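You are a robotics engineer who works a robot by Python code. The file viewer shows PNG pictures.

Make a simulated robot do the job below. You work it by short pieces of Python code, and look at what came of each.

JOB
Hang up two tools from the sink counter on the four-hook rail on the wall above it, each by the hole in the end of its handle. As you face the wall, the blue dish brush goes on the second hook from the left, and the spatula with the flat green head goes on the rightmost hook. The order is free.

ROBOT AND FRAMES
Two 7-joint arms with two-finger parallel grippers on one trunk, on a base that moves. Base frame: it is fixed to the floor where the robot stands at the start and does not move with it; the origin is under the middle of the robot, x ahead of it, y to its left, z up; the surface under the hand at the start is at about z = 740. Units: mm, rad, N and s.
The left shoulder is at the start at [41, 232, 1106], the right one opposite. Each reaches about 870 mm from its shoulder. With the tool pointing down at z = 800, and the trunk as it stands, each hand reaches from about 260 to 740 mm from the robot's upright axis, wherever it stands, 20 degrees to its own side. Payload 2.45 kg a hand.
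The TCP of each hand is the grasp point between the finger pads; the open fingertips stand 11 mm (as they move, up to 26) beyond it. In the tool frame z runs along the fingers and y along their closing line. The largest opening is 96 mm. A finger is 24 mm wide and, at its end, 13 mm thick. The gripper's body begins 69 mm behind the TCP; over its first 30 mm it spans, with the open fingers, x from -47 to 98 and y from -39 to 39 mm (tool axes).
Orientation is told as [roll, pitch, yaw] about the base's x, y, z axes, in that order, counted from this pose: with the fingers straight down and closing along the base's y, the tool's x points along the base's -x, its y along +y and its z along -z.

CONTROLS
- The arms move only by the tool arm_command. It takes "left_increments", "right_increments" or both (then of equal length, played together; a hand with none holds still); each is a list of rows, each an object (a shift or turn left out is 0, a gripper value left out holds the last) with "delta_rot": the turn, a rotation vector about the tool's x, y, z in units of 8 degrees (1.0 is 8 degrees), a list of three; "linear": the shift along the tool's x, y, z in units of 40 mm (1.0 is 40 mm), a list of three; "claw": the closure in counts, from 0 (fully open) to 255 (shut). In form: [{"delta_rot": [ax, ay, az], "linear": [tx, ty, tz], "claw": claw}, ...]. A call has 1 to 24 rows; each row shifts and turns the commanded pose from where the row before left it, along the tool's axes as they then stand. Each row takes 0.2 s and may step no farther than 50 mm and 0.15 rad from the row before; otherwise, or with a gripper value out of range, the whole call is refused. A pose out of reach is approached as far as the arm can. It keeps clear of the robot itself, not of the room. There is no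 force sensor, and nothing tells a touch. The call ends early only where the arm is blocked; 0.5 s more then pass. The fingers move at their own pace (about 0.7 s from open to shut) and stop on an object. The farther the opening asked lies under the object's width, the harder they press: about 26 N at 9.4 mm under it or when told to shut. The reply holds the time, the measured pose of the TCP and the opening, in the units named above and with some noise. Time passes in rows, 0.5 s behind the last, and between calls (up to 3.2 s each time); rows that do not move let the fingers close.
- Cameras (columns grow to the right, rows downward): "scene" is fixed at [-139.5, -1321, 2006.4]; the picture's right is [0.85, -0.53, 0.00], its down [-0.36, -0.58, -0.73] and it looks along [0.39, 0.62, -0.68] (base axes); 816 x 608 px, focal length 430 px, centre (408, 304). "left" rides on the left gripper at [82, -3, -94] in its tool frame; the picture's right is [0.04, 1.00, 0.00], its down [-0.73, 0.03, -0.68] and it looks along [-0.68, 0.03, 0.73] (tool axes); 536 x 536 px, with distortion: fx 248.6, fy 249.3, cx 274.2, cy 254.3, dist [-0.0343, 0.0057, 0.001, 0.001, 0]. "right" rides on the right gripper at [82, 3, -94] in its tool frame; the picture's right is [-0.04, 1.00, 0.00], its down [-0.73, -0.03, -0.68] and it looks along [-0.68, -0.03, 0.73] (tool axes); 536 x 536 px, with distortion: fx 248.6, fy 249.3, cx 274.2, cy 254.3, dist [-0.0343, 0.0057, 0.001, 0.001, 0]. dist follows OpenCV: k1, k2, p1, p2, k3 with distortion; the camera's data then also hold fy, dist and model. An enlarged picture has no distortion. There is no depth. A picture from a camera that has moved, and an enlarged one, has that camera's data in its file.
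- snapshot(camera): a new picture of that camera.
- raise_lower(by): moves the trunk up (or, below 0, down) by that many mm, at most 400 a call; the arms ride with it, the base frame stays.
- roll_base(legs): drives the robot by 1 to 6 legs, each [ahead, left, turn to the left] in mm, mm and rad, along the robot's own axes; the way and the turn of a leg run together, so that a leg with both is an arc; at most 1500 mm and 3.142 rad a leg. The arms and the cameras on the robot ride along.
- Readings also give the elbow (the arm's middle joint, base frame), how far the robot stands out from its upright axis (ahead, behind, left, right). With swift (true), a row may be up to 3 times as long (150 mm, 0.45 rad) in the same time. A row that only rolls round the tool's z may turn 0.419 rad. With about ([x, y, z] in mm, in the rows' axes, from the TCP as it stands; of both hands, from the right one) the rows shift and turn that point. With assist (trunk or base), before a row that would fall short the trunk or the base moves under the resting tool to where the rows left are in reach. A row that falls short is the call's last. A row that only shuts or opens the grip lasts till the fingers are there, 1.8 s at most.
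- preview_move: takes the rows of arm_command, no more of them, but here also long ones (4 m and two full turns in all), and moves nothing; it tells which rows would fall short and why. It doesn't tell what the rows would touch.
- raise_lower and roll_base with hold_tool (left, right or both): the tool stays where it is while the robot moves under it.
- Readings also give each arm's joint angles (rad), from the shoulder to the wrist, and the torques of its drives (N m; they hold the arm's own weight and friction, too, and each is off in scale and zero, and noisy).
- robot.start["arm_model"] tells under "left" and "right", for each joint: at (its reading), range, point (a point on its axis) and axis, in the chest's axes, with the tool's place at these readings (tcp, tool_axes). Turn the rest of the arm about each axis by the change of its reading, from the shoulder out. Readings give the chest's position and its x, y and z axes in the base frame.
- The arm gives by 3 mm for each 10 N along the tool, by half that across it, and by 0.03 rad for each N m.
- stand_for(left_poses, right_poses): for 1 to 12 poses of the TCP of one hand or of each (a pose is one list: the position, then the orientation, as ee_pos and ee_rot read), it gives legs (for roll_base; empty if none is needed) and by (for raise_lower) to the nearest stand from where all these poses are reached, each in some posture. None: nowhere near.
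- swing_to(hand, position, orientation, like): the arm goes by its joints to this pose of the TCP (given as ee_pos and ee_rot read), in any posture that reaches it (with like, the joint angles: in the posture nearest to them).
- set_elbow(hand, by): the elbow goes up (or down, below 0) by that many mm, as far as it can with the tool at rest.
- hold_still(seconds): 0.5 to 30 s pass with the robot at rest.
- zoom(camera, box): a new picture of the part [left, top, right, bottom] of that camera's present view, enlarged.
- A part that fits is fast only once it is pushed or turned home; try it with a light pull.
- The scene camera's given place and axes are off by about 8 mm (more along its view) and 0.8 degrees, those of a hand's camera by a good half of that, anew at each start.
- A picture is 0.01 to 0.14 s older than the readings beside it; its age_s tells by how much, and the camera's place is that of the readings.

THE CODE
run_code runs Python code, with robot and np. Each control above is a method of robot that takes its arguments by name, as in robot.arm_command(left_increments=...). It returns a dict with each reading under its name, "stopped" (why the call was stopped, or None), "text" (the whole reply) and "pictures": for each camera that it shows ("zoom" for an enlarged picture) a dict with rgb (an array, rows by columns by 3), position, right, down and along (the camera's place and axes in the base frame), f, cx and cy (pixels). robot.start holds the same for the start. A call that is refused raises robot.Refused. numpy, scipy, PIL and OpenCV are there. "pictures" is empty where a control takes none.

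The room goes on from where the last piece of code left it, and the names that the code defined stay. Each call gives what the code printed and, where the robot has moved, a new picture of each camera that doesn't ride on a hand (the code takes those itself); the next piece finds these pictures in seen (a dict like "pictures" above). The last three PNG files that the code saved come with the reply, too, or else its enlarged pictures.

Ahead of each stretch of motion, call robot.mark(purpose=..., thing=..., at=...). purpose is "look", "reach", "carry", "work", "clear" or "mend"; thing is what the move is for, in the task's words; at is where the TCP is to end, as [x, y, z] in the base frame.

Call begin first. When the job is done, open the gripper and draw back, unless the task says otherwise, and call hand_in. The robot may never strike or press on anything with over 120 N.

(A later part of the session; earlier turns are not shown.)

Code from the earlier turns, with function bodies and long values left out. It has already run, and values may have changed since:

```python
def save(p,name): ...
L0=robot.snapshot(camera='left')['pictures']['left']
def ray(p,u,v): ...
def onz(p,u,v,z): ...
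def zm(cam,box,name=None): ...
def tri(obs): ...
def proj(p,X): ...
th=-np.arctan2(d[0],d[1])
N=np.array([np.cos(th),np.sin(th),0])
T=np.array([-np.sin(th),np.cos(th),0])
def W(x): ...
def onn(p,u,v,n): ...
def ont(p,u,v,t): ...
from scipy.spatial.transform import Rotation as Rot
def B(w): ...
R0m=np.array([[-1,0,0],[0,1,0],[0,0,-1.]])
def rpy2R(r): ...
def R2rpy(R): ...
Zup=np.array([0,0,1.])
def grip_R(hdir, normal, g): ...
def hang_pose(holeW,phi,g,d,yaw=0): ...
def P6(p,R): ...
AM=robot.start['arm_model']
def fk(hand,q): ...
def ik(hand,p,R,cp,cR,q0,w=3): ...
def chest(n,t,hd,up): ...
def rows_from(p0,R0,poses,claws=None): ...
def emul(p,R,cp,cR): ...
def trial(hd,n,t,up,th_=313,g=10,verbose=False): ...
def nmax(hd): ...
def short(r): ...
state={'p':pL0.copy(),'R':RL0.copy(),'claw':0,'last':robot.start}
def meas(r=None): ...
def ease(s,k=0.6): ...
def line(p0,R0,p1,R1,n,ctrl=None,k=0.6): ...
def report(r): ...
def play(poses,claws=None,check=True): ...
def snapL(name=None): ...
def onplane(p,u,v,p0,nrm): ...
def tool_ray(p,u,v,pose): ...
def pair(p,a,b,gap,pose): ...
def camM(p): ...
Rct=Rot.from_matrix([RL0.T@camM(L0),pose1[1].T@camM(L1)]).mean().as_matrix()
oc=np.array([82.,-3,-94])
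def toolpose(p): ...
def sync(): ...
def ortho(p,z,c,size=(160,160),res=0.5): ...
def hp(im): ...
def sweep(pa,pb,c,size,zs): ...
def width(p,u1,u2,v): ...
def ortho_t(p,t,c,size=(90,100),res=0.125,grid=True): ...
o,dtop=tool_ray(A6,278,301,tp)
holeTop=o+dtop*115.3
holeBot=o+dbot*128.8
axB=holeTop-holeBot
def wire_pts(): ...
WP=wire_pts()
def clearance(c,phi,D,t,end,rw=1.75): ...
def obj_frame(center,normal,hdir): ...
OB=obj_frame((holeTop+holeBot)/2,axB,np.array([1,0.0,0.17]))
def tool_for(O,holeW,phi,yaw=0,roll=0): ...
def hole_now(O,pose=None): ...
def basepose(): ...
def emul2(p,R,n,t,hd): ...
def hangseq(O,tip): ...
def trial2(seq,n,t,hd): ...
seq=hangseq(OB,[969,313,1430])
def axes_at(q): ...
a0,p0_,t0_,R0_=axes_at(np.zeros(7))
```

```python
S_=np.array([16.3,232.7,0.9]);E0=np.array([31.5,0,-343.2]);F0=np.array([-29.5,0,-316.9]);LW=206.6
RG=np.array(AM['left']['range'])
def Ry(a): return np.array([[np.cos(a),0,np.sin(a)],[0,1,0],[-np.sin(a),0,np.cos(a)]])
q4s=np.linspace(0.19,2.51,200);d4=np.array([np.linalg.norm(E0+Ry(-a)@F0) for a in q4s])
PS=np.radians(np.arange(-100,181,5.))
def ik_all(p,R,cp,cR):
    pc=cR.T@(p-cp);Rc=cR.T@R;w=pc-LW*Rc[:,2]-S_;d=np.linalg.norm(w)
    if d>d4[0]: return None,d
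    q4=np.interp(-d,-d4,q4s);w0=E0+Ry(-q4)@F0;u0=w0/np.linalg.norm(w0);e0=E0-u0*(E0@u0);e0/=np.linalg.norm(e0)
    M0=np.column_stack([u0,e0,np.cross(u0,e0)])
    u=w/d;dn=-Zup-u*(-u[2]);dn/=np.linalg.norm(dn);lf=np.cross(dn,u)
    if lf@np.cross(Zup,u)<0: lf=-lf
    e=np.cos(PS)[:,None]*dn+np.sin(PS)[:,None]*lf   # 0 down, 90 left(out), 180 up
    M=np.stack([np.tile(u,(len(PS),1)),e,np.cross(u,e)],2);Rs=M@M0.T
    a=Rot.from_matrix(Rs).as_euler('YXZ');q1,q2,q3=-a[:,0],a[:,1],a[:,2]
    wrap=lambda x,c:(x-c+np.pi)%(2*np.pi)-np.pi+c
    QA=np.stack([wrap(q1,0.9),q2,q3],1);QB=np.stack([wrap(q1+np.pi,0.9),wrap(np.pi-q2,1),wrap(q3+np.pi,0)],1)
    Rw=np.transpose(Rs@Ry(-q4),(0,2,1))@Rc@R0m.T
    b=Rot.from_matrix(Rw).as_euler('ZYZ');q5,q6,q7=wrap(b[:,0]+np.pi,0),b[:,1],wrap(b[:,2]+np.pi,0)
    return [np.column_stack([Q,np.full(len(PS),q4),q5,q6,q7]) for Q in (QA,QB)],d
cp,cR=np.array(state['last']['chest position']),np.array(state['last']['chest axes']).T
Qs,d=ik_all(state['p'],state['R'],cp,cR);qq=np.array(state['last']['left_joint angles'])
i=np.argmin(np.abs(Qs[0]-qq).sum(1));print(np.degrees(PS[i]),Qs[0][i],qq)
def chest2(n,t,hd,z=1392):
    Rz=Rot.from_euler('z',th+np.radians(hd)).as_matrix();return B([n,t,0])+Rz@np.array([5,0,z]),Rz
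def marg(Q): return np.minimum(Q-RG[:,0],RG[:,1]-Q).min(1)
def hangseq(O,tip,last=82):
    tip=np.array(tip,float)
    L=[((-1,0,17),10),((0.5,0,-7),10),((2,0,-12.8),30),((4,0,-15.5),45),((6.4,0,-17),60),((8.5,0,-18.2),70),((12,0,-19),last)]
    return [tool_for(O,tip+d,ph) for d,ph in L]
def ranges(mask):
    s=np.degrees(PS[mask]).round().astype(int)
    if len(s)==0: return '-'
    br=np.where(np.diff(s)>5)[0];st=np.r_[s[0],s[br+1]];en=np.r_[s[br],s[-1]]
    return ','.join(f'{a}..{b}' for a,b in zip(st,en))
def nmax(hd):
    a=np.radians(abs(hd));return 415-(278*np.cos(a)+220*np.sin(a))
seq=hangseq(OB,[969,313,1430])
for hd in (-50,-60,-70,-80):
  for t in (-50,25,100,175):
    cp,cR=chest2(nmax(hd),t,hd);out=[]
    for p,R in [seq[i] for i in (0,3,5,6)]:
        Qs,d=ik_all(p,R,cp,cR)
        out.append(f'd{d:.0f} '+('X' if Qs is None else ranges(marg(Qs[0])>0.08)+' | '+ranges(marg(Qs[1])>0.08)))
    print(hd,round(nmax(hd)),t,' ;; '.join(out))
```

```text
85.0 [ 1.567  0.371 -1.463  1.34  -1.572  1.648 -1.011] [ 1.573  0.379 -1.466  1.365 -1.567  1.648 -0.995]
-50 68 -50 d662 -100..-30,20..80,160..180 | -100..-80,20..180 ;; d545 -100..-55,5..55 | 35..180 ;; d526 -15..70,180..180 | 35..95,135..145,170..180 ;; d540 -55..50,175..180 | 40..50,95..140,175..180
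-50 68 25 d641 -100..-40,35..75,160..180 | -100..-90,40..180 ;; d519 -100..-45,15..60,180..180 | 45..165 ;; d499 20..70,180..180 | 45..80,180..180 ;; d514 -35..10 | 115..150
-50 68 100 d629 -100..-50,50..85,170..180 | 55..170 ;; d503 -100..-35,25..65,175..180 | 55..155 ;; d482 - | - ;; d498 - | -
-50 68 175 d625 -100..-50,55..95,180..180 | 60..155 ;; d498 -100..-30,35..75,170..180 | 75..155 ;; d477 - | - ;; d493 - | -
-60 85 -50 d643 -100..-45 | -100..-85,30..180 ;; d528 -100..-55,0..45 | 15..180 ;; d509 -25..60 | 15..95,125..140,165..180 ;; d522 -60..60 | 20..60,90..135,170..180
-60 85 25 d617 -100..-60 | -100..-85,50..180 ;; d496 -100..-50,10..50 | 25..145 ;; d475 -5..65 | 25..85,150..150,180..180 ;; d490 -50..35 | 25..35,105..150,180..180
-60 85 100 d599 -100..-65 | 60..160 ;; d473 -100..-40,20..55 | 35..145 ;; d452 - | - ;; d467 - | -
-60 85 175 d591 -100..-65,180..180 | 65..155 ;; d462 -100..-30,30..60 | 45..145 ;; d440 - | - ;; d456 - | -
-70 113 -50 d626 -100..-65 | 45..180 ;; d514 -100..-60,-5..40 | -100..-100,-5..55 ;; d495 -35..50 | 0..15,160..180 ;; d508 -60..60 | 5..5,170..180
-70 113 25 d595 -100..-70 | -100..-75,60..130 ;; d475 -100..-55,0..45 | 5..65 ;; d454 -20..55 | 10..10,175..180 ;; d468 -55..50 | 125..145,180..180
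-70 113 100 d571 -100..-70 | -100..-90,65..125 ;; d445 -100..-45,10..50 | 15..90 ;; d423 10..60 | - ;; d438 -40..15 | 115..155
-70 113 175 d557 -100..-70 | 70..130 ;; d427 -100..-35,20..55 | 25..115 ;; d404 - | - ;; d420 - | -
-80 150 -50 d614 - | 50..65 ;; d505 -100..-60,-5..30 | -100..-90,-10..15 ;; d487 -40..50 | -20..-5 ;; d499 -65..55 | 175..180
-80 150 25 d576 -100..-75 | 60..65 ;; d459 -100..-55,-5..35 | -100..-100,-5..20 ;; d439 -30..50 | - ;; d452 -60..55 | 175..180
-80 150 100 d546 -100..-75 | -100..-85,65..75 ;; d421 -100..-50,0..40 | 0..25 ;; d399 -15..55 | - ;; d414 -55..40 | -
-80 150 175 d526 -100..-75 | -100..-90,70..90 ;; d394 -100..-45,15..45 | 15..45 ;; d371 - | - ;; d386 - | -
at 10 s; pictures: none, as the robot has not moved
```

```python
def fullseq(O,tip,last=84):
    tip=np.array(tip,float)
    return [tool_for(O,tip+[-50,-50,45],20)]+hangseq(O,tip,last)+[tool_for(O,tip+[-45,0,-19],last)]
seq=fullseq(OB,[969,313,1430])
for hd in (-48,-52,-56,-60,-64):
    print(hd,round(nmax(hd)))
    for t in (-50,-25,0,25,50,75):
        print('    ',t,short(trial2(seq,nmax(hd),t,hd)))
```

```text
-48 65
     -50 row 2 (row 2: the arm is stretched
     -25 row 2 (row 2: the arm is stretched
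     0 OK
     25 row 8, 9 (row 8: joint 1, 5 at its end 
     50 row 8, 9 (row 8: joint 5 at its end 
     75 row 8, 9 (row 8: joint 5 at its end 
-52 70
     -50 OK
     -25 OK
     0 OK
     25 OK
     50 row 8, 9 (row 8: joint 1, 5 at its end 
     75 row 8, 9 (row 8: joint 5 at its end 
-56 77
     -50 OK
     -25 OK
     0 OK
     25 OK
     50 OK
     75 row 2 (row 2: joint 6 at its end 
-60 85
     -50 OK
     -25 OK
     0 OK
     25 OK
     50 OK
     75 OK
-64 95
     -50 OK
     -25 OK
     0 row 9 (row 9: joint 2, 5 at its end 
     25 row 9 (row 9: joint 2, 5 at its end 
     50 row 9 (row 9: joint 2, 5 at its end 
     75 row 9 (row 9: joint 2, 5 at its end
at 10 s; pictures: scene
```

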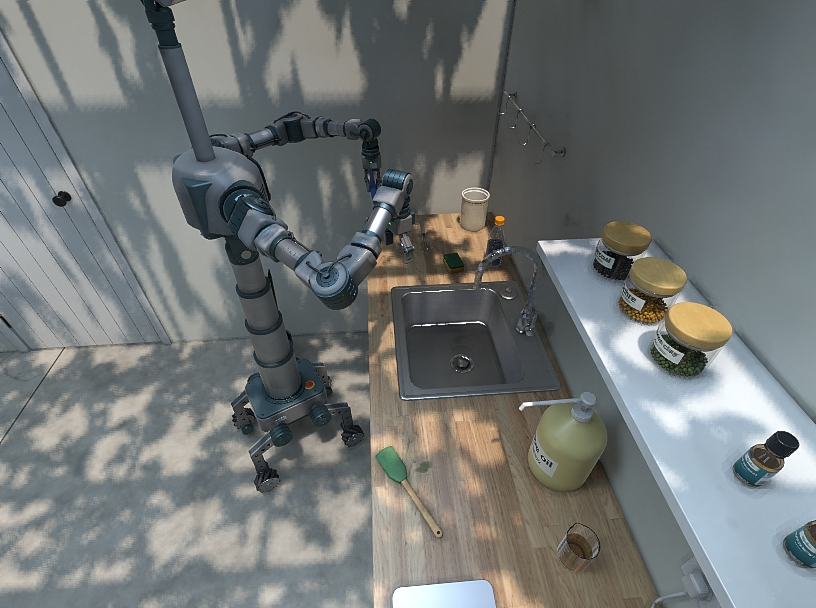

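```python
def leg_to(n,t,hd):
    bp,bR=basepose();h0=state['last']['robot x, y, heading'][2]
    a=th+np.radians(hd)-h0;d=(bR.T@(B([n,t,0])-bp))[:2]
    V=np.eye(2) if abs(a)<1e-4 else np.array([[np.sin(a),-(1-np.cos(a))],[1-np.cos(a),np.sin(a)]])/a
    return [*map(float,np.linalg.solve(V,d)),float(a)]
leg=leg_to(80,5,-57.5);print(leg)
def test_hold(pre):
    P=[] if pre is None else [pre]
    p,R=pre or (state['p'],state['R'])
    for s in np.linspace(0,1,8)[1:]:
        P.append(emul2(p,R,80*s-3*(1-s),5,27.3*(1-s)-57.5*s))
    P+=[emul2(p,R,80,5,-57.5) for p,R in seq]
    return robot.preview_move(left_increments=rows_from(state['p'],state['R'],P))['text']
print(test_hold(None))
for hw,yaw in [((600,220,1400),-45),((620,200,1430),-30),((650,230,1430),-10)]:
    print(hw,yaw,test_hold(tool_for(OB,hw,20,yaw)))
```

```text
[87.27795323010146, 24.48748514548286, -1.4800073839149237]
left hand would fall short: row 6, 7, 8 (row 6: joint 2, 6 at its end (1 is at the shoulder); short by 10.0 mm and 0.017 rad; another posture of the arm reaches the last pose; with assist the robot looks for a place from which the rows are in reach)
(600, 220, 1400) -45 every row is in reach
(620, 200, 1430) -30 every row is in reach
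(650, 230, 1430) -10 every row is in reach
at 10 s; pictures: scene
```

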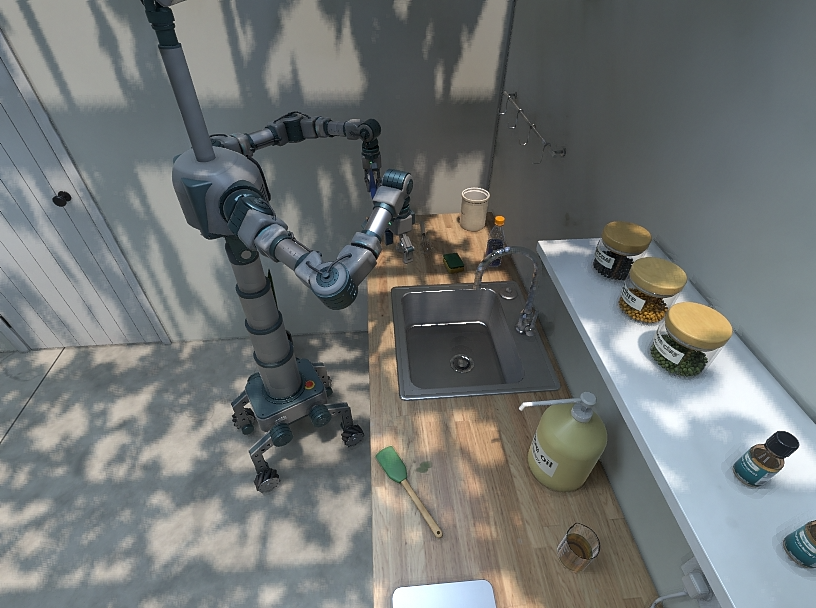

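```python
pre=tool_for(OB,(660,240,1390),15,-25)
print(test_hold(pre))
tgt=tool_for(OB,np.array([969,313,1430])+[-1,0,17],10)
robot.mark(purpose='carry',thing='blue dish brush',at=[float(x) for x in tgt[0]])
if 'every row' in test_hold(pre):
    r=play(line(state['p'],state['R'],*pre,11))
    L5=sync();save(L5,'a.png')
```

```text
every row is in reach
stopped None | t 12.4 | W [ 598.1  268.3 1390.7] gap 24.8 | err [0.9 1.4 2.7] [ 0.004  0.005 -0.   ]
 q [1.792, 0.051, -1.319, 0.798, -1.569, 1.475, -0.136] elbowW [ 215.  359. 1476.] tq [16.15, 1.87, 7.36, 0.37, 0.02, -0.61, -0.05] chest [5.1, -5.2, 1391.1]
at 12 s; pictures: scene, a.png
```

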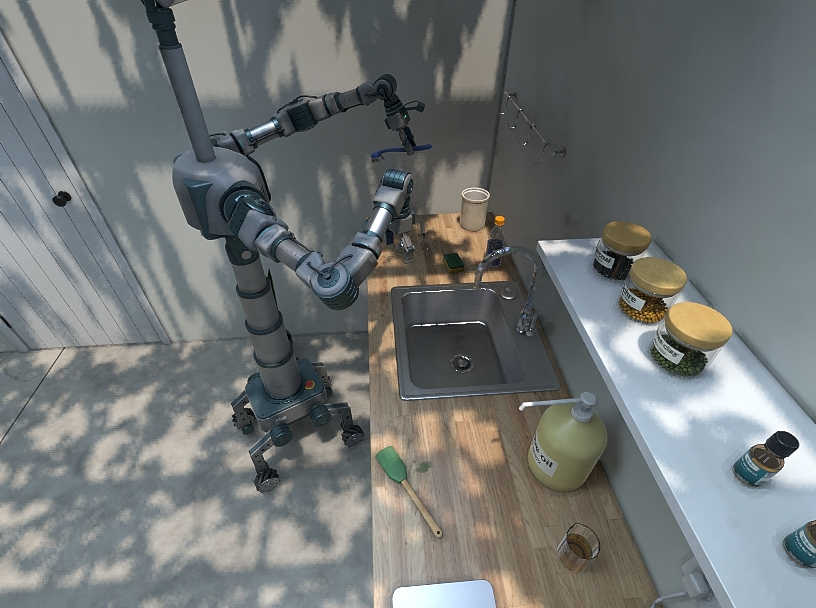

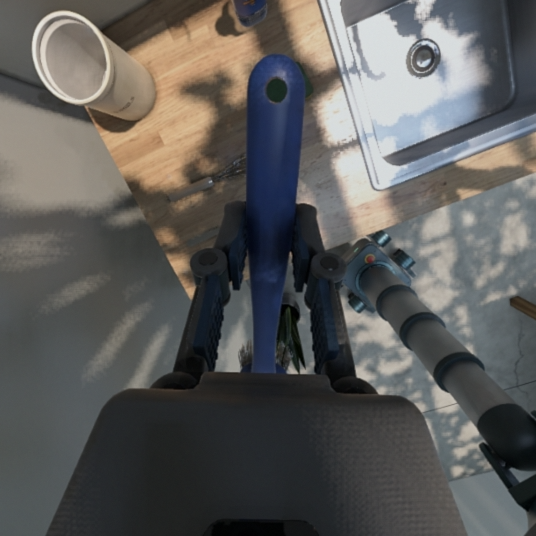

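```python
Bk=zm('left',[400,170,536,420],'a.png')
print('leg foot',W(onz(L5,512,300,0)).round())
print('back corner',W(onz(L5,87,108,905)).round(),'front corner',W(onz(L5,191,298,905)).round(),'front edge',W(onz(L5,530,173,905)).round(),W(onz(L5,335,246,905)).round(),'back edge',W(onz(L5,160,0,905)).round(),W(onz(L5,120,22,905)).round())
S5=zm('scene',[362,105,442,170],'b.png')
print('hole by hand',hole_now(OB),proj(S5,state['p']+state['R']@holeTop))
S6=zm('scene',[0,300,400,608],'c.png')
```

```text
leg foot [-726. -927.    0.]
back corner [927. 593. 905.] front corner [423. 595. 905.] front edge [ 414. -297.  905.] [416. 185. 905.] back edge [1031.  345.  905.] [1033.  439.  905.]
hole by hand (array([ 661.6,  240.7, 1392.8]), 'phi 13.9 yaw -24.9 roll -0.1') [626.278 345.323]
at 12 s; pictures: a.png, b.png, c.png
```

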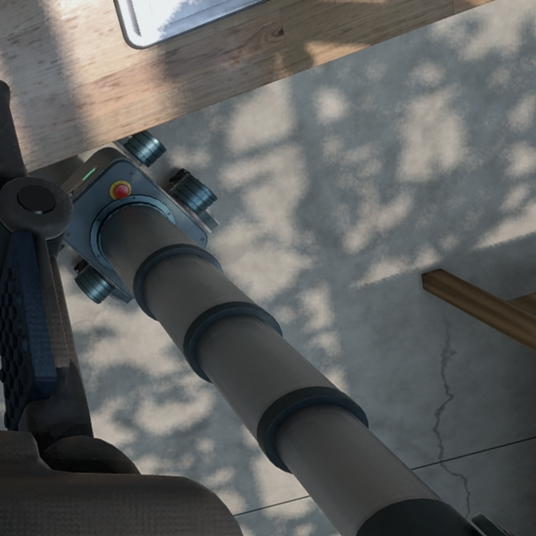

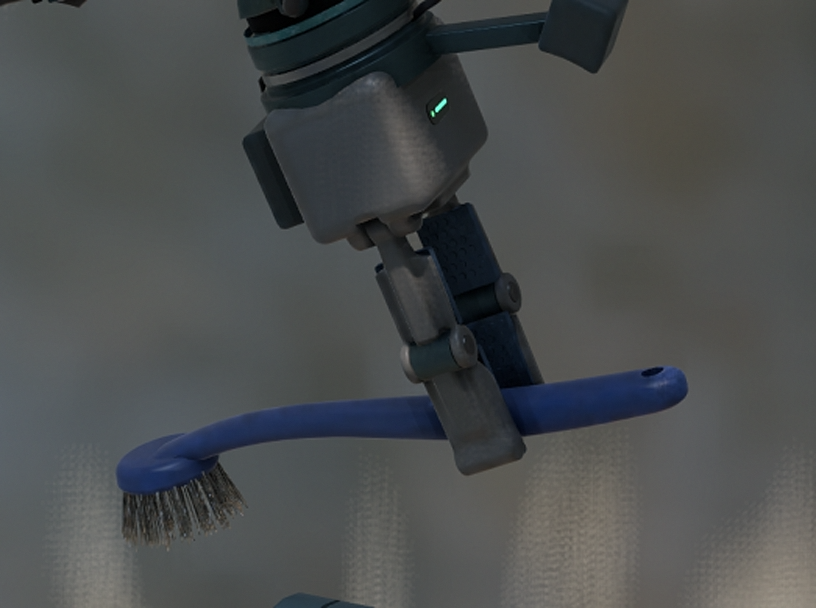

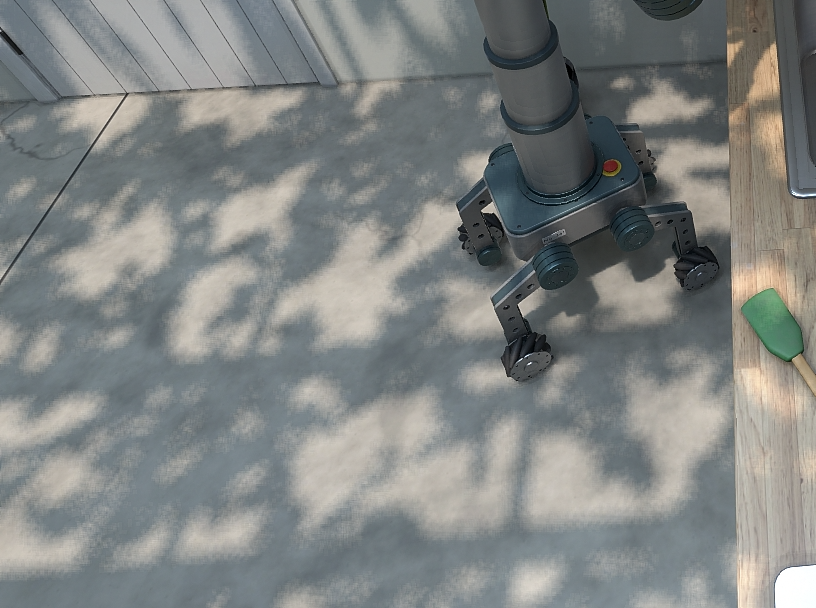

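```python
seq=fullseq(OB,[960,315,1441])
print(test_hold(None))
leg=leg_to(77,8,-58);print(leg)
r=robot.roll_base(legs=[leg],hold_tool='left');state['last']=r;print(r['text'])
x,y,h=r['robot x, y, heading'];print(W([x,y,0]),np.degrees(h-th),W(r['left_elbow']))
L6=sync();save(L6,'a.png');print(hole_now(OB))
```

```text
every row is in reach
[83.21704541518467, 27.201871472878153, -1.4887340301748955]
t: 24.9
left_ee_pos: [651.9, -45.6, 1391.1]
left_ee_rot: [-0.035, 0.432, 2.211]
left_finger_gap: 24.8
left_joint angles: [1.885, 2.438, -0.897, 2.222, -1.403, 2.014, 0.316]
left_joint torques: [-4.88, -5.67, 6.07, -0.94, -0.18, -0.41, -0.04]
left_elbow: [526.3, 215.7, 1338.1]
right_ee_pos: [-333.9, -429.9, 1284.8]
right_ee_rot: [-0.001, 0.0, -1.506]
right_finger_gap: 96.2
right_joint angles: [0.916, 1.332, -0.515, 1.99, -1.539, 2.009, -2.557]
right_joint torques: [10.72, 8.34, 4.95, -0.13, -0.06, -0.07, 0.07]
right_elbow: [-483.9, -183.0, 1357.6]
trunk travel left (down, up): [-562.0, 5.0]
robot x, y, heading: [70.5, -33.4, -1.51]
stands out: [421.0, 305.0, 617.0, 637.0]
chest position: [72.1, -35.3, 1394.5]
chest axes: [[0.0619, -0.9981, 0.0002], [0.9981, 0.0619, -0.0001], [0.0001, 0.0002, 1.0]]
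[77.972  2.497  0.   ] -59.33304187725722 [ 369.628  432.312 1338.1  ]
(array([ 662.4,  229.2, 1392. ]), 'phi 13.6 yaw -25.8 roll -0.2')
at 25 s; pictures: scene, a.png
```

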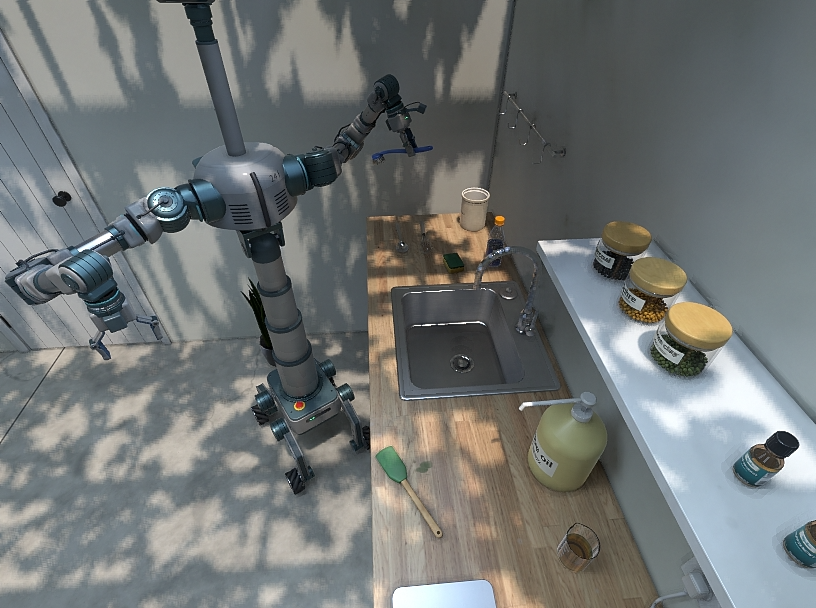

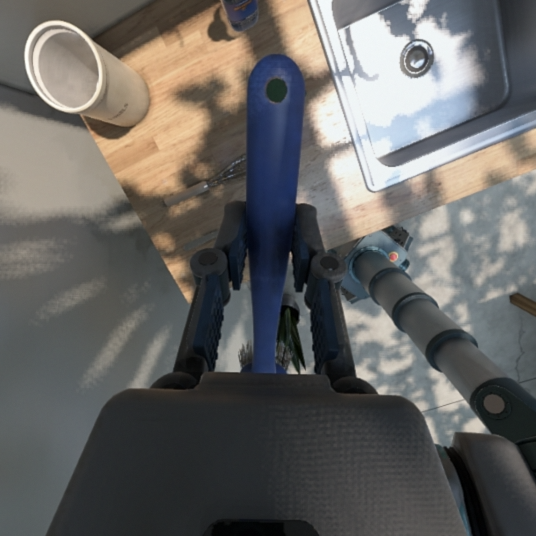

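```python
def camat(p,R,base=L0):
    M=R@Rct;d=dict(base);d.update(position=p+R@oc,right=M[:,0],down=M[:,1],along=M[:,2]);return d
def pv(poses): return robot.preview_move(left_increments=rows_from(state['p'],state['R'],poses))['text']
tipB=np.array([960,315,1441.])
for off,ph in [((-45,-50,45),25),((-35,-45,50),25),((-30,-45,45),22),((-35,-45,45),30)]:
    a=tool_for(OB,tipB+off,ph);c=camat(*a)
    print(off,ph,proj(c,B(tipB)).round(),proj(c,B(tipB+[20,0,-19])).round(),proj(c,B(tipB+[29,0,0])).round(),pv([a]+fullseq(OB,tipB)[1:]))
```

```text
(-45, -50, 45) 25 [194.  44.] [204.  31.] [195. -11.] every row is in reach
(-35, -45, 50) 25 [205.  68.] [213.  53.] [206.  16.] every row is in reach
(-30, -45, 45) 22 [201.  66.] [210.  48.] [201.   9.] every row is in reach
(-35, -45, 45) 30 [203.  73.] [213.  62.] [206.  24.] every row is in reach
at 25 s; pictures: scene
```

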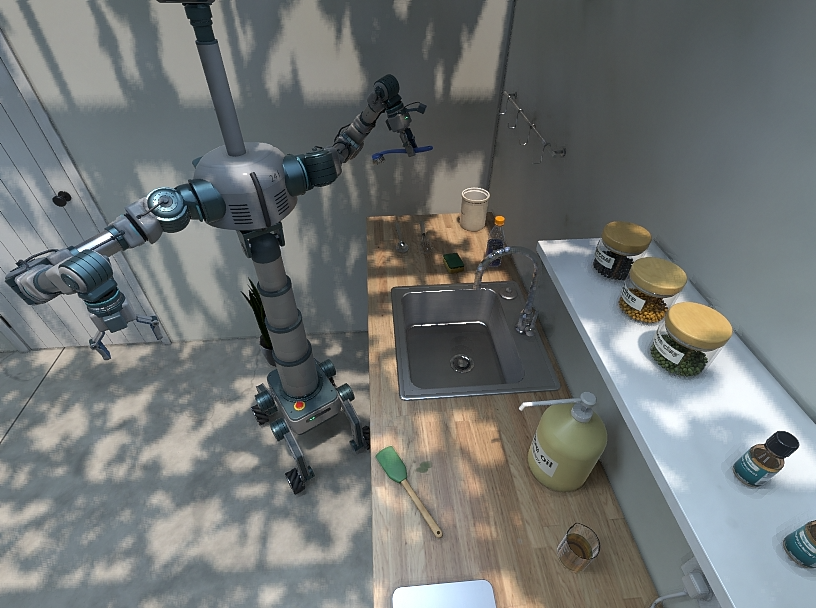

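```python
a=tool_for(OB,tipB+[-40,-45,48],27)
robot.mark(purpose='carry',thing='blue dish brush',at=[float(x) for x in tool_for(OB,tipB+[0,0,17],10)[0]])
r=play(line(state['p'],state['R'],*a,12,ctrl=(state['p']+a[0])/2+[0,0,25]))
L7=sync();save(L7,'a.png');print(hole_now(OB))
H7=zm('left',[150,0,310,130],'b.png')
S7=zm('scene',[470,85,550,145],'c.png')
print(proj(H7,B(tipB)),proj(S7,state['p']+state['R']@holeTop))
```

```text
stopped None | t 28.5 | W [ 853.1  266.7 1473.5] gap 24.8 | err [-0.6 -1.1  0.7] [0.001 0.001 0.002]
 q [1.304, 2.046, -0.726, 1.501, -1.833, 1.634, 0.454] elbowW [ 492.  376. 1457.] tq [-1.03, 8.19, 8.79, -0.07, -0.42, -0.6, -0.05] chest [73.6, -35.6, 1395.2]
(array([ 918.7,  269.4, 1487.3]), 'phi 27.0 yaw -0.1 roll 0.0')
[180.37  246.146] [298.659 244.808]
at 28 s; pictures: scene, a.png, b.png, c.png
```

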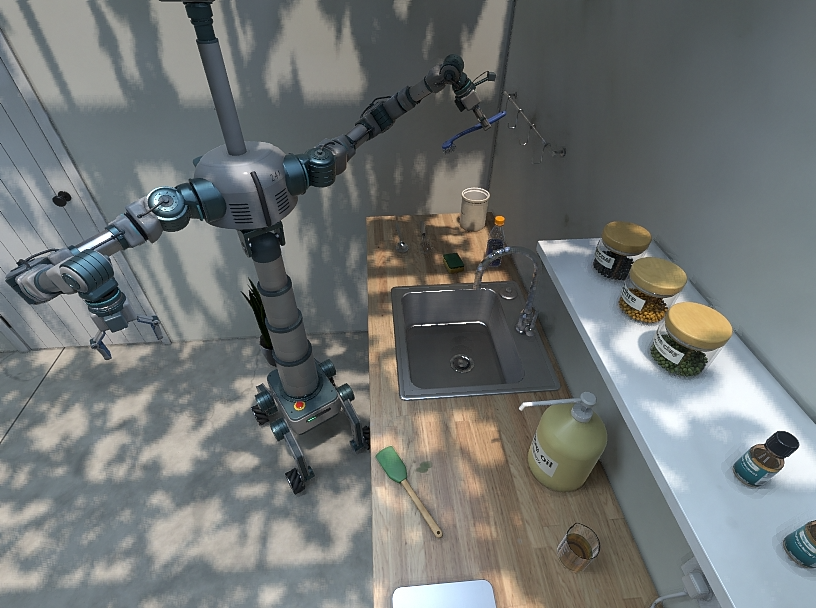

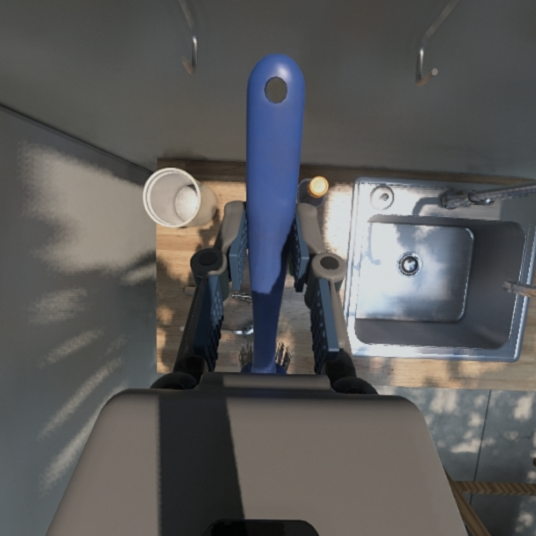

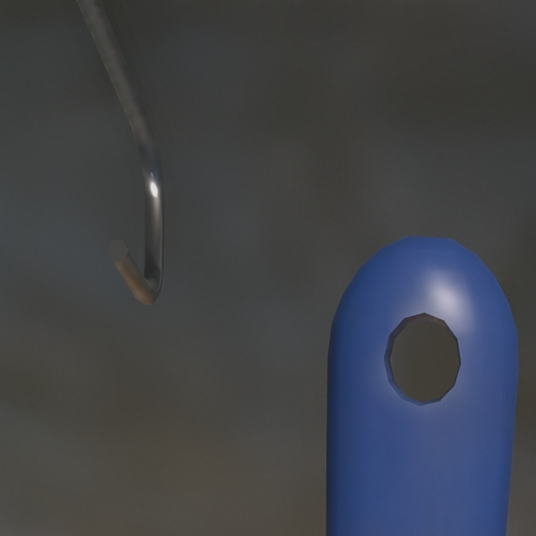

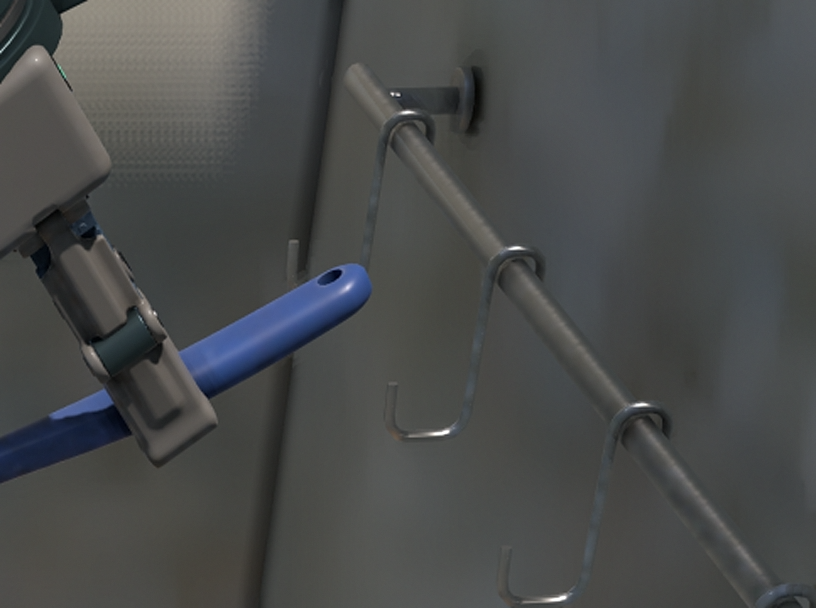

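```python
def corrected(p,uv,X):
    o,d=ray(p,*uv);e=np.array(X)-o;e/=np.linalg.norm(e)
    Rr=Rot.from_rotvec(np.cross(d,e)).as_matrix();return Rr
def rotcam(p,Rr):
    q=dict(p)
    for k in ('right','down','along'): q[k]=Rr@np.array(p[k])
    return q
print('hole in hand: ',tool_ray(H7,423,359,toolpose(H7))[1],dtop)
Rs=corrected(S7,(330,276),state['p']+state['R']@holeTop);print(np.degrees(Rot.from_matrix(Rs).as_rotvec()))
S7c=rotcam(S7,Rs)
x,e=tri([(H7,117,248),(S7c,391.5,384)]);print(W(x),e)
tip2=W(x)
H7b=zm('left',[395,0,485,90],'a.png')
H7c=zm('left',[150,0,240,90],'b.png')
for q in [(0,0,0),(0.6,0,-13),(2.4,0,-17.2),(6.6,0,-19),(23,0,-19),(27.2,0,-17.2),(29,0,-13),(29,0,5)]:
    print(q,proj(H7c,B(tip2+q)).round(),proj(S7c,B(tip2+q)).round())
```

```text
hole in hand:  [-0.156  0.009  0.988] [-0.156  0.009  0.988]
[ 0.314 -0.121  0.39 ]
[ 961.541  328.313 1435.651] [0.9, 0.9]
(0, 0, 0) [208. 358.] [394. 383.]
(0.6, 0, -13) [250. 428.] [390. 420.]
(2.4, 0, -17.2) [262. 434.] [393. 431.]
(6.6, 0, -19) [268. 407.] [403. 436.]
(23, 0, -19) [269. 261.] [448. 435.]
(27.2, 0, -17.2) [264. 211.] [460. 429.]
(29, 0, -13) [252. 165.] [467. 418.]
(29, 0, 5) [191.  20.] [475. 366.]
at 28 s; pictures: a.png, b.png
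```

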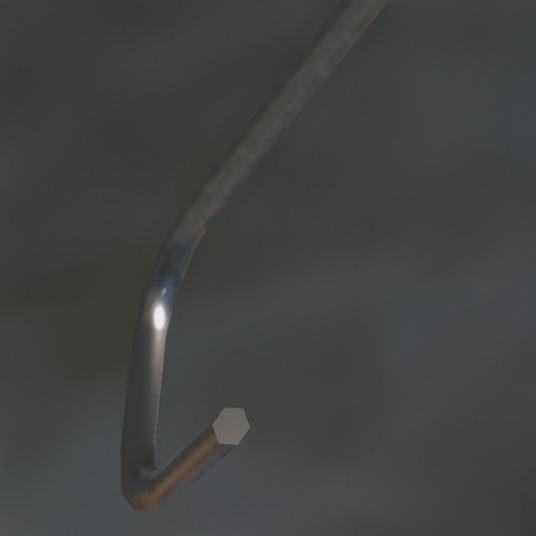

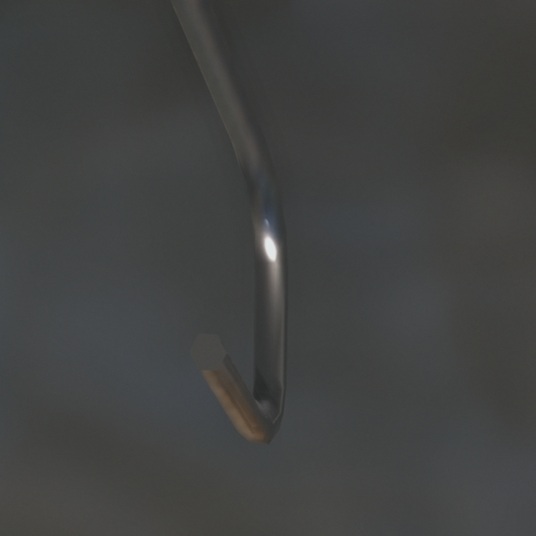

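```python
print('wire',width(H7c,189,227,352)*np.linalg.norm(B(tip2)-H7c['position']))
x3,e=tri([(H7b,231,426),(S7c,506,548)]);print('tip3',W(x3),e)
x2,e=tri([(H7c,208,352),(S7c,391.5,384)]);tip2=W(x2);print(tip2,e)
print(pv(fullseq(OB,tip2)[1:]))
a=tool_for(OB,tip2+[-2.8,0,16],10)
mid=(state['p']+a[0])/2+[0,0,12]
r=play(line(state['p'],state['R'],*a,8,ctrl=mid,k=0.9))
L8=sync();print(hole_now(OB),tip2)
H8=zm('left',[231,20,321,130],'a.png')
S8=zm('scene',[490,104,540,141],'b.png')
print(proj(H8,B(tip2)),proj(rotcam(S8,Rs),state['p']+state['R']@holeTop),proj(rotcam(S8,Rs),B(tip2)))
```

```text
wire 3.9641798247616813
tip3 [ 961.124  174.953 1436.445] [0.1, 0.1]
[ 961.374  328.277 1435.577] [0.7, 0.7]
every row is in reach
stopped None | t 30.3 | W [ 890.4  325.3 1459.5] gap 24.8 | err [-0.  -0.7  4. ] [ 0.001  0.    -0.004]
 q [0.773, 1.897, -0.255, 0.853, -1.827, 1.792, 0.073] elbowW [ 547.  312. 1493.] tq [0.4, 25.5, 6.15, 2.16, -0.26, -0.42, 0.03] chest [72.9, -36.8, 1395.9]
(array([ 958. ,  328.4, 1453.9]), 'phi 10.1 yaw 0.3 roll -0.2') [ 961.374  328.277 1435.577]
[275.225 345.82 ] [301.715 196.07 ] [304.561 309.118]
at 30 s; pictures: scene, a.png, b.png
```

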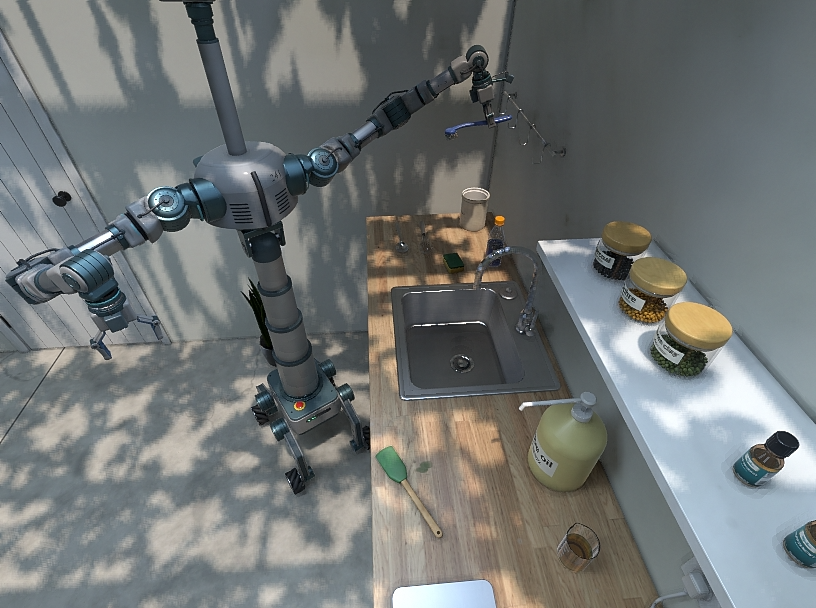

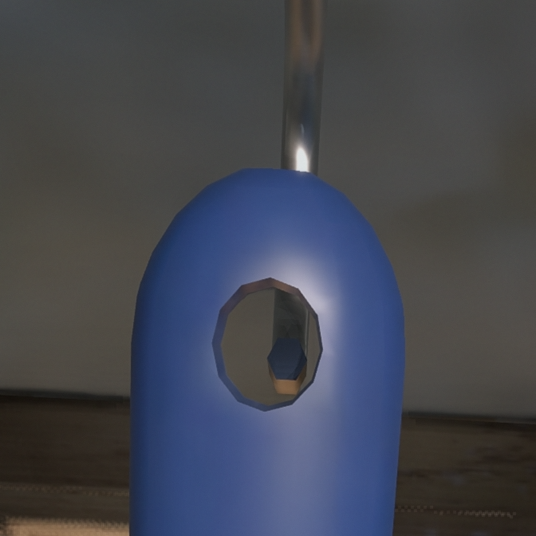

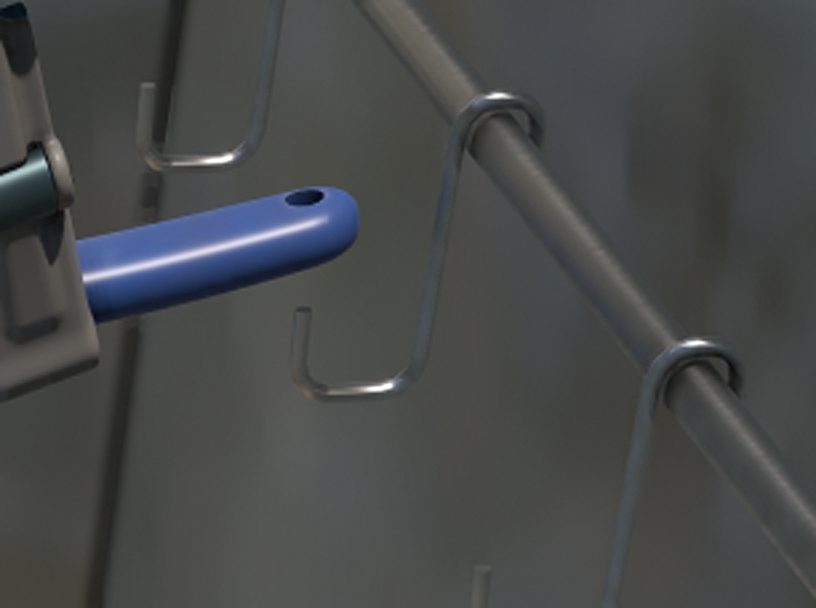

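```python
Rs=corrected(S8,(304.5,197.5),state['p']+state['R']@holeTop)
x,e=tri([(H8,287,360),(rotcam(S8,Rs),303,310)]);tip2=W(x);print(tip2,e)
def path_holes(O,tip,keys,n,k=0.5):
    # keys: list of (dn,dt,dz,phi), starting from the present pose
    c=W(state['p']+state['R']@O[0])-tip;Rw=state['R']@O[1]
    K=np.array([[*c,np.degrees(np.arctan2(-Rw[:,2]@N,Rw[2,2]))]]+[list(x) for x in keys],float)
    s=np.r_[0,np.cumsum(np.linalg.norm(np.diff(K,axis=0)*[1,1,1,0.6],axis=1))];s/=s[-1]
    out=[]
    for i in range(1,n+1):
        u=ease(i/n,k);v=[np.interp(u,s,K[:,j]) for j in range(4)]
        out.append(tool_for(O,tip+v[:3],v[3]))
    return out
robot.mark(purpose='carry',thing='blue dish brush',at=[float(x) for x in tool_for(OB,tip2+[13,0,-19],84)[0]])
r=play(path_holes(OB,tip2,[(-1.7,0,11,10),(0.1,0,-3,10),(0.5,0,-8,12)],9))
L9=sync();print(hole_now(OB),hole_now(OB)[0]-tip2)
H9=zm('left',[231,20,321,130],'a.png')
S9=zm('scene',[490,104,540,141],'b.png')
print(proj(H9,B(tip2)),proj(rotcam(S9,Rs),state['p']+state['R']@holeTop),proj(rotcam(S9,Rs),B(tip2)))
```

```text
[ 960.04   327.029 1436.187] [0.1, 0.1]
stopped None | t 32.5 | W [ 894.8  323.2 1430.7] gap 24.8 | err [ 2.5 -1.6  1. ] [ 0.006 -0.002  0.008]
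 q [1.026, 1.883, -0.494, 0.965, -1.861, 1.747, 0.112] elbowW [ 537.  330. 1465.] tq [-0.17, 18.56, 7.37, 2.14, -0.09, -0.42, -0.06] chest [73.7, -35.9, 1393.6]
(array([ 963.4,  326.1, 1427.8]), 'phi 11.9 yaw -0.3 roll 0.4') [ 3.36  -0.929 -8.387]
[255.021 365.795] [311.258 319.824] [303.026 310.354]
at 33 s; pictures: scene, a.png, b.png
```

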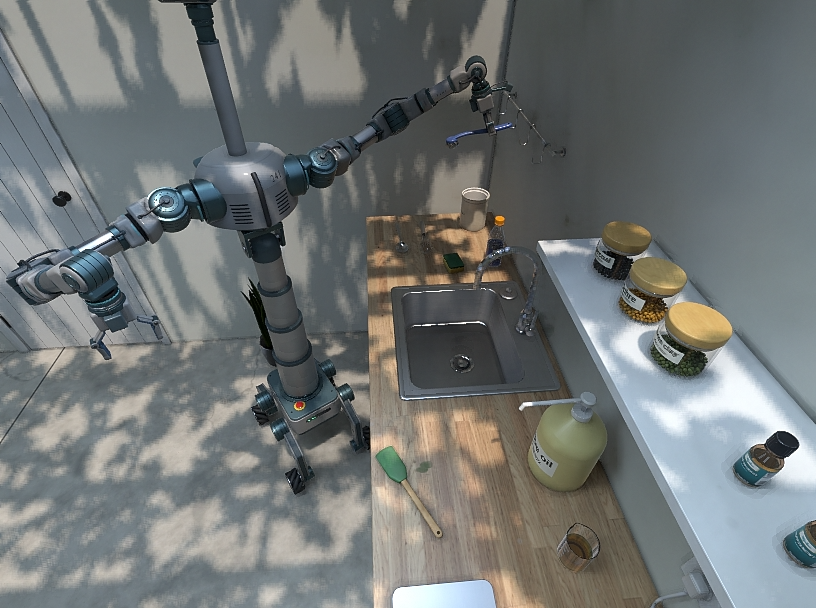

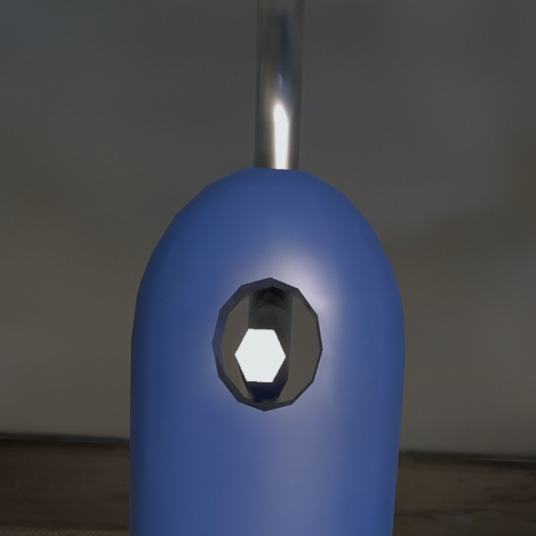

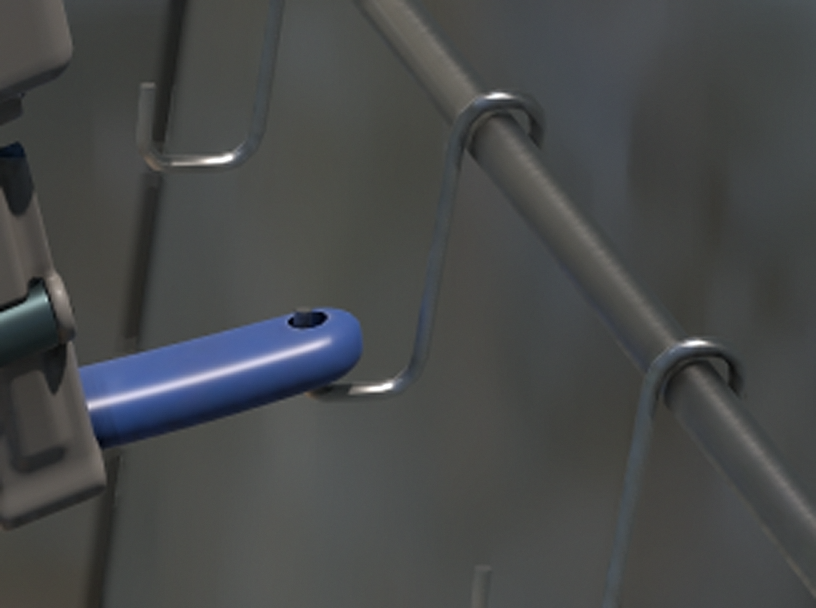

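```python
x,e=tri([(H9,260,356),(rotcam(S9,corrected(S9,(307.5,319.5),state['p']+state['R']@holeTop)),303,310)]);print(W(x),e);tip2=W(x)
k1=[(1.3,0,-10.8,20),(2.1,0,-12.8,30),(4.1,0,-15.4,45)]
k2=[(6.4,0,-17.1,60),(8.5,0,-18.2,70),(11,0,-18.8,80),(13.5,0,-19.3,85)]
print(pv(path_holes(OB,tip2,k1+k2,22)))
r=play(path_holes(OB,tip2,k1,10))
L10=sync();print(hole_now(OB),hole_now(OB)[0]-tip2)
H10=zm('left',[231,20,321,130],'a.png')
S10=zm('scene',[490,104,540,141],'b.png')
print(proj(H10,B(tip2)),proj(rotcam(S10,Rs),state['p']+state['R']@holeTop),proj(rotcam(S10,Rs),B(tip2)))
```

```text
[ 960.746  326.64  1436.307] [0.0, 0.0]
every row is in reach
stopped None | t 35.0 | W [ 908.6  322.5 1385.5] gap 24.8 | err [ 1.8 -1.9  0.4] [-0.001 -0.008 -0.002]
 q [1.562, 2.208, -1.232, 1.583, -1.981, 1.045, 0.469] elbowW [ 448.  411. 1406.] tq [-2.86, 3.42, 8.15, 0.7, 0.08, 0.48, 0.04] chest [75.8, -37.3, 1394.4]
(array([ 966.1,  325.7, 1421.6]), 'phi 44.6 yaw -0.1 roll -0.3') [  5.354  -0.94  -14.707]
[258.831 238.624] [303.514 355.877] [306.594 310.348]
at 35 s; pictures: scene, a.png, b.png
```

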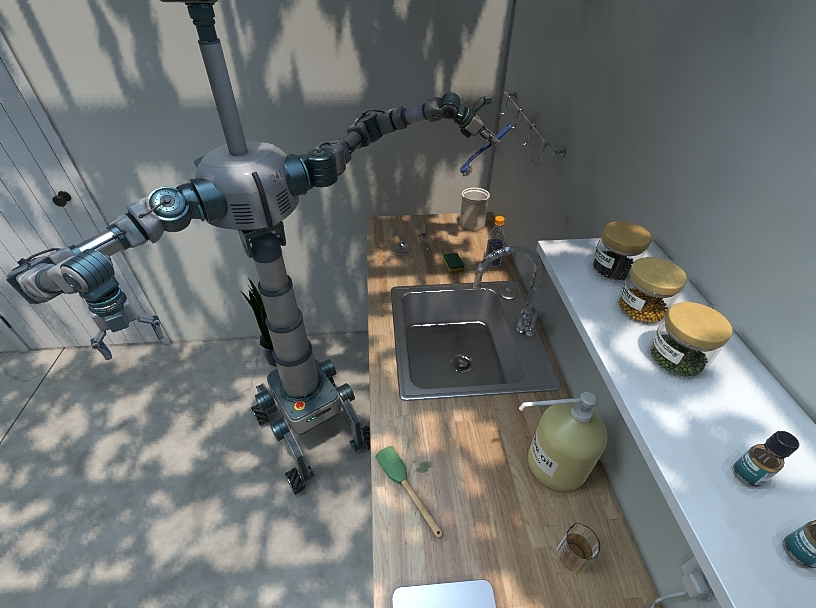

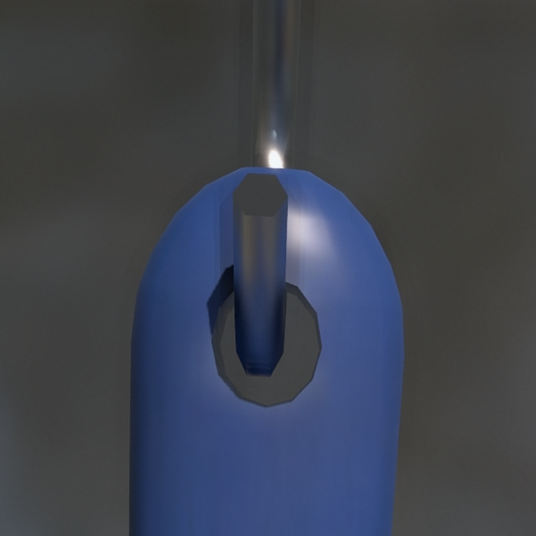

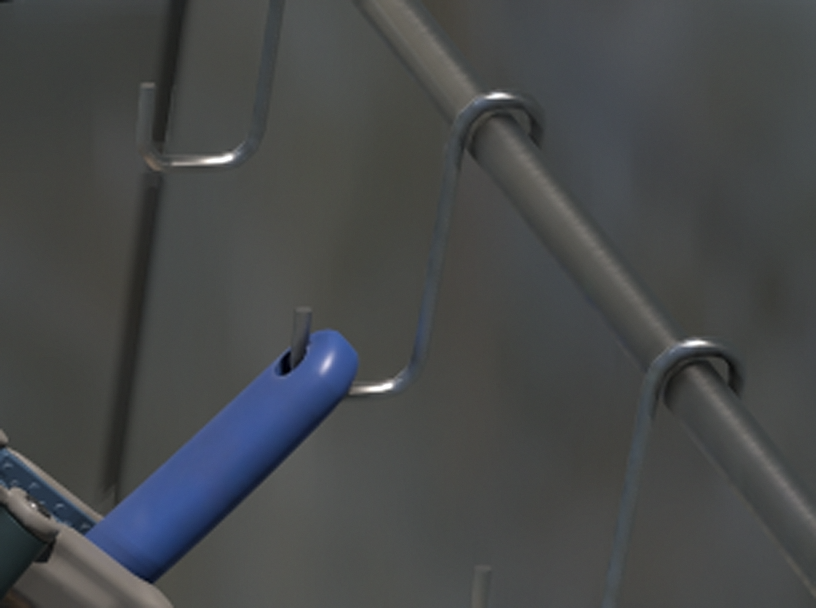

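```python
Rs10=corrected(S10,(292,360),state['p']+state['R']@holeTop)
x,e=tri([(H10,260,197),(rotcam(S10,Rs10),303,310)]);print(W(x),e,'rel',hole_now(OB)[0]-W(x))
tipN=W(x)
# offset of the hole in the tool frame that explains the apparent shift of the tip
R9=toolpose(L9)[1];R10=toolpose(L10)[1];R8=toolpose(L8)[1];R7=toolpose(L7)[1]
obs=[(R7,B([961.374,328.277,1435.577])),(R8,B([960.04,327.029,1436.187])),(R9,B(tip2)),(R10,x)]
A=np.vstack([np.hstack([np.eye(3),-R]) for R,_ in obs]+[np.hstack([np.zeros((3,3)),0.12*np.eye(3)])]);b=np.r_[np.concatenate([t for _,t in obs]),0,0,0]
s=np.linalg.lstsq(A,b,rcond=None)[0];print('tip',W(s[:3]),'delta',s[3:],'res',(A@s-b).round(1))
```

```text
[ 962.623  326.648 1437.505] [0.3, 0.3] rel [  3.477  -0.948 -15.905]
tip [ 959.773  327.058 1440.174] delta [ 0.882 -0.045 -4.066] res [-0.4 -1.1  0.8  0.3 -0.  -0.1 -0.   0.6 -0.2  0.2  0.5 -0.4  0.1 -0.  -0.5]
at 35 s; pictures: none, as the robot has not moved
```

```python
dl=np.array([0.7,0,-3.0])
OB2=(OB[0]+dl,OB[1]);tipN2=W(x+state['R']@dl)
k2=[(6.4,0,-17.1,60),(8.5,0,-18.0,70),(11,0,-18.6,80),(14,0,-19.2,86)]
poses=path_holes(OB2,tipN2,k2,11)
robot.mark(purpose='carry',thing='blue dish brush',at=[float(v) for v in poses[-1][0]])
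r=play(poses)
L11=sync();print(hole_now(OB2),hole_now(OB2)[0]-tipN2)
H11=zm('left',[231,0,321,130],'a.png')
S11=zm('scene',[490,104,540,141],'b.png')
S11b=zm('scene',[440,100,580,205],'c.png')
```

```text
stopped None | t 37.5 | W [ 955.6  326.3 1354.5] gap 24.8 | err [-1.8  1.8 -0.6] [0.004 0.004 0.006]
 q [2.464, 2.337, -1.791, 1.573, -2.854, 0.393, 0.578] elbowW [ 455.  351. 1219.] tq [-1.48, -22.87, 8.38, 5.77, -0.45, -1.16, -0.04] chest [73.6, -36.0, 1394.4]
(array([ 973.4,  326.8, 1420.9]), 'phi 86.4 yaw 0.2 roll 0.3') [ 12.795   0.238 -18.931]
at 38 s; pictures: scene, a.png, b.png, c.png
```

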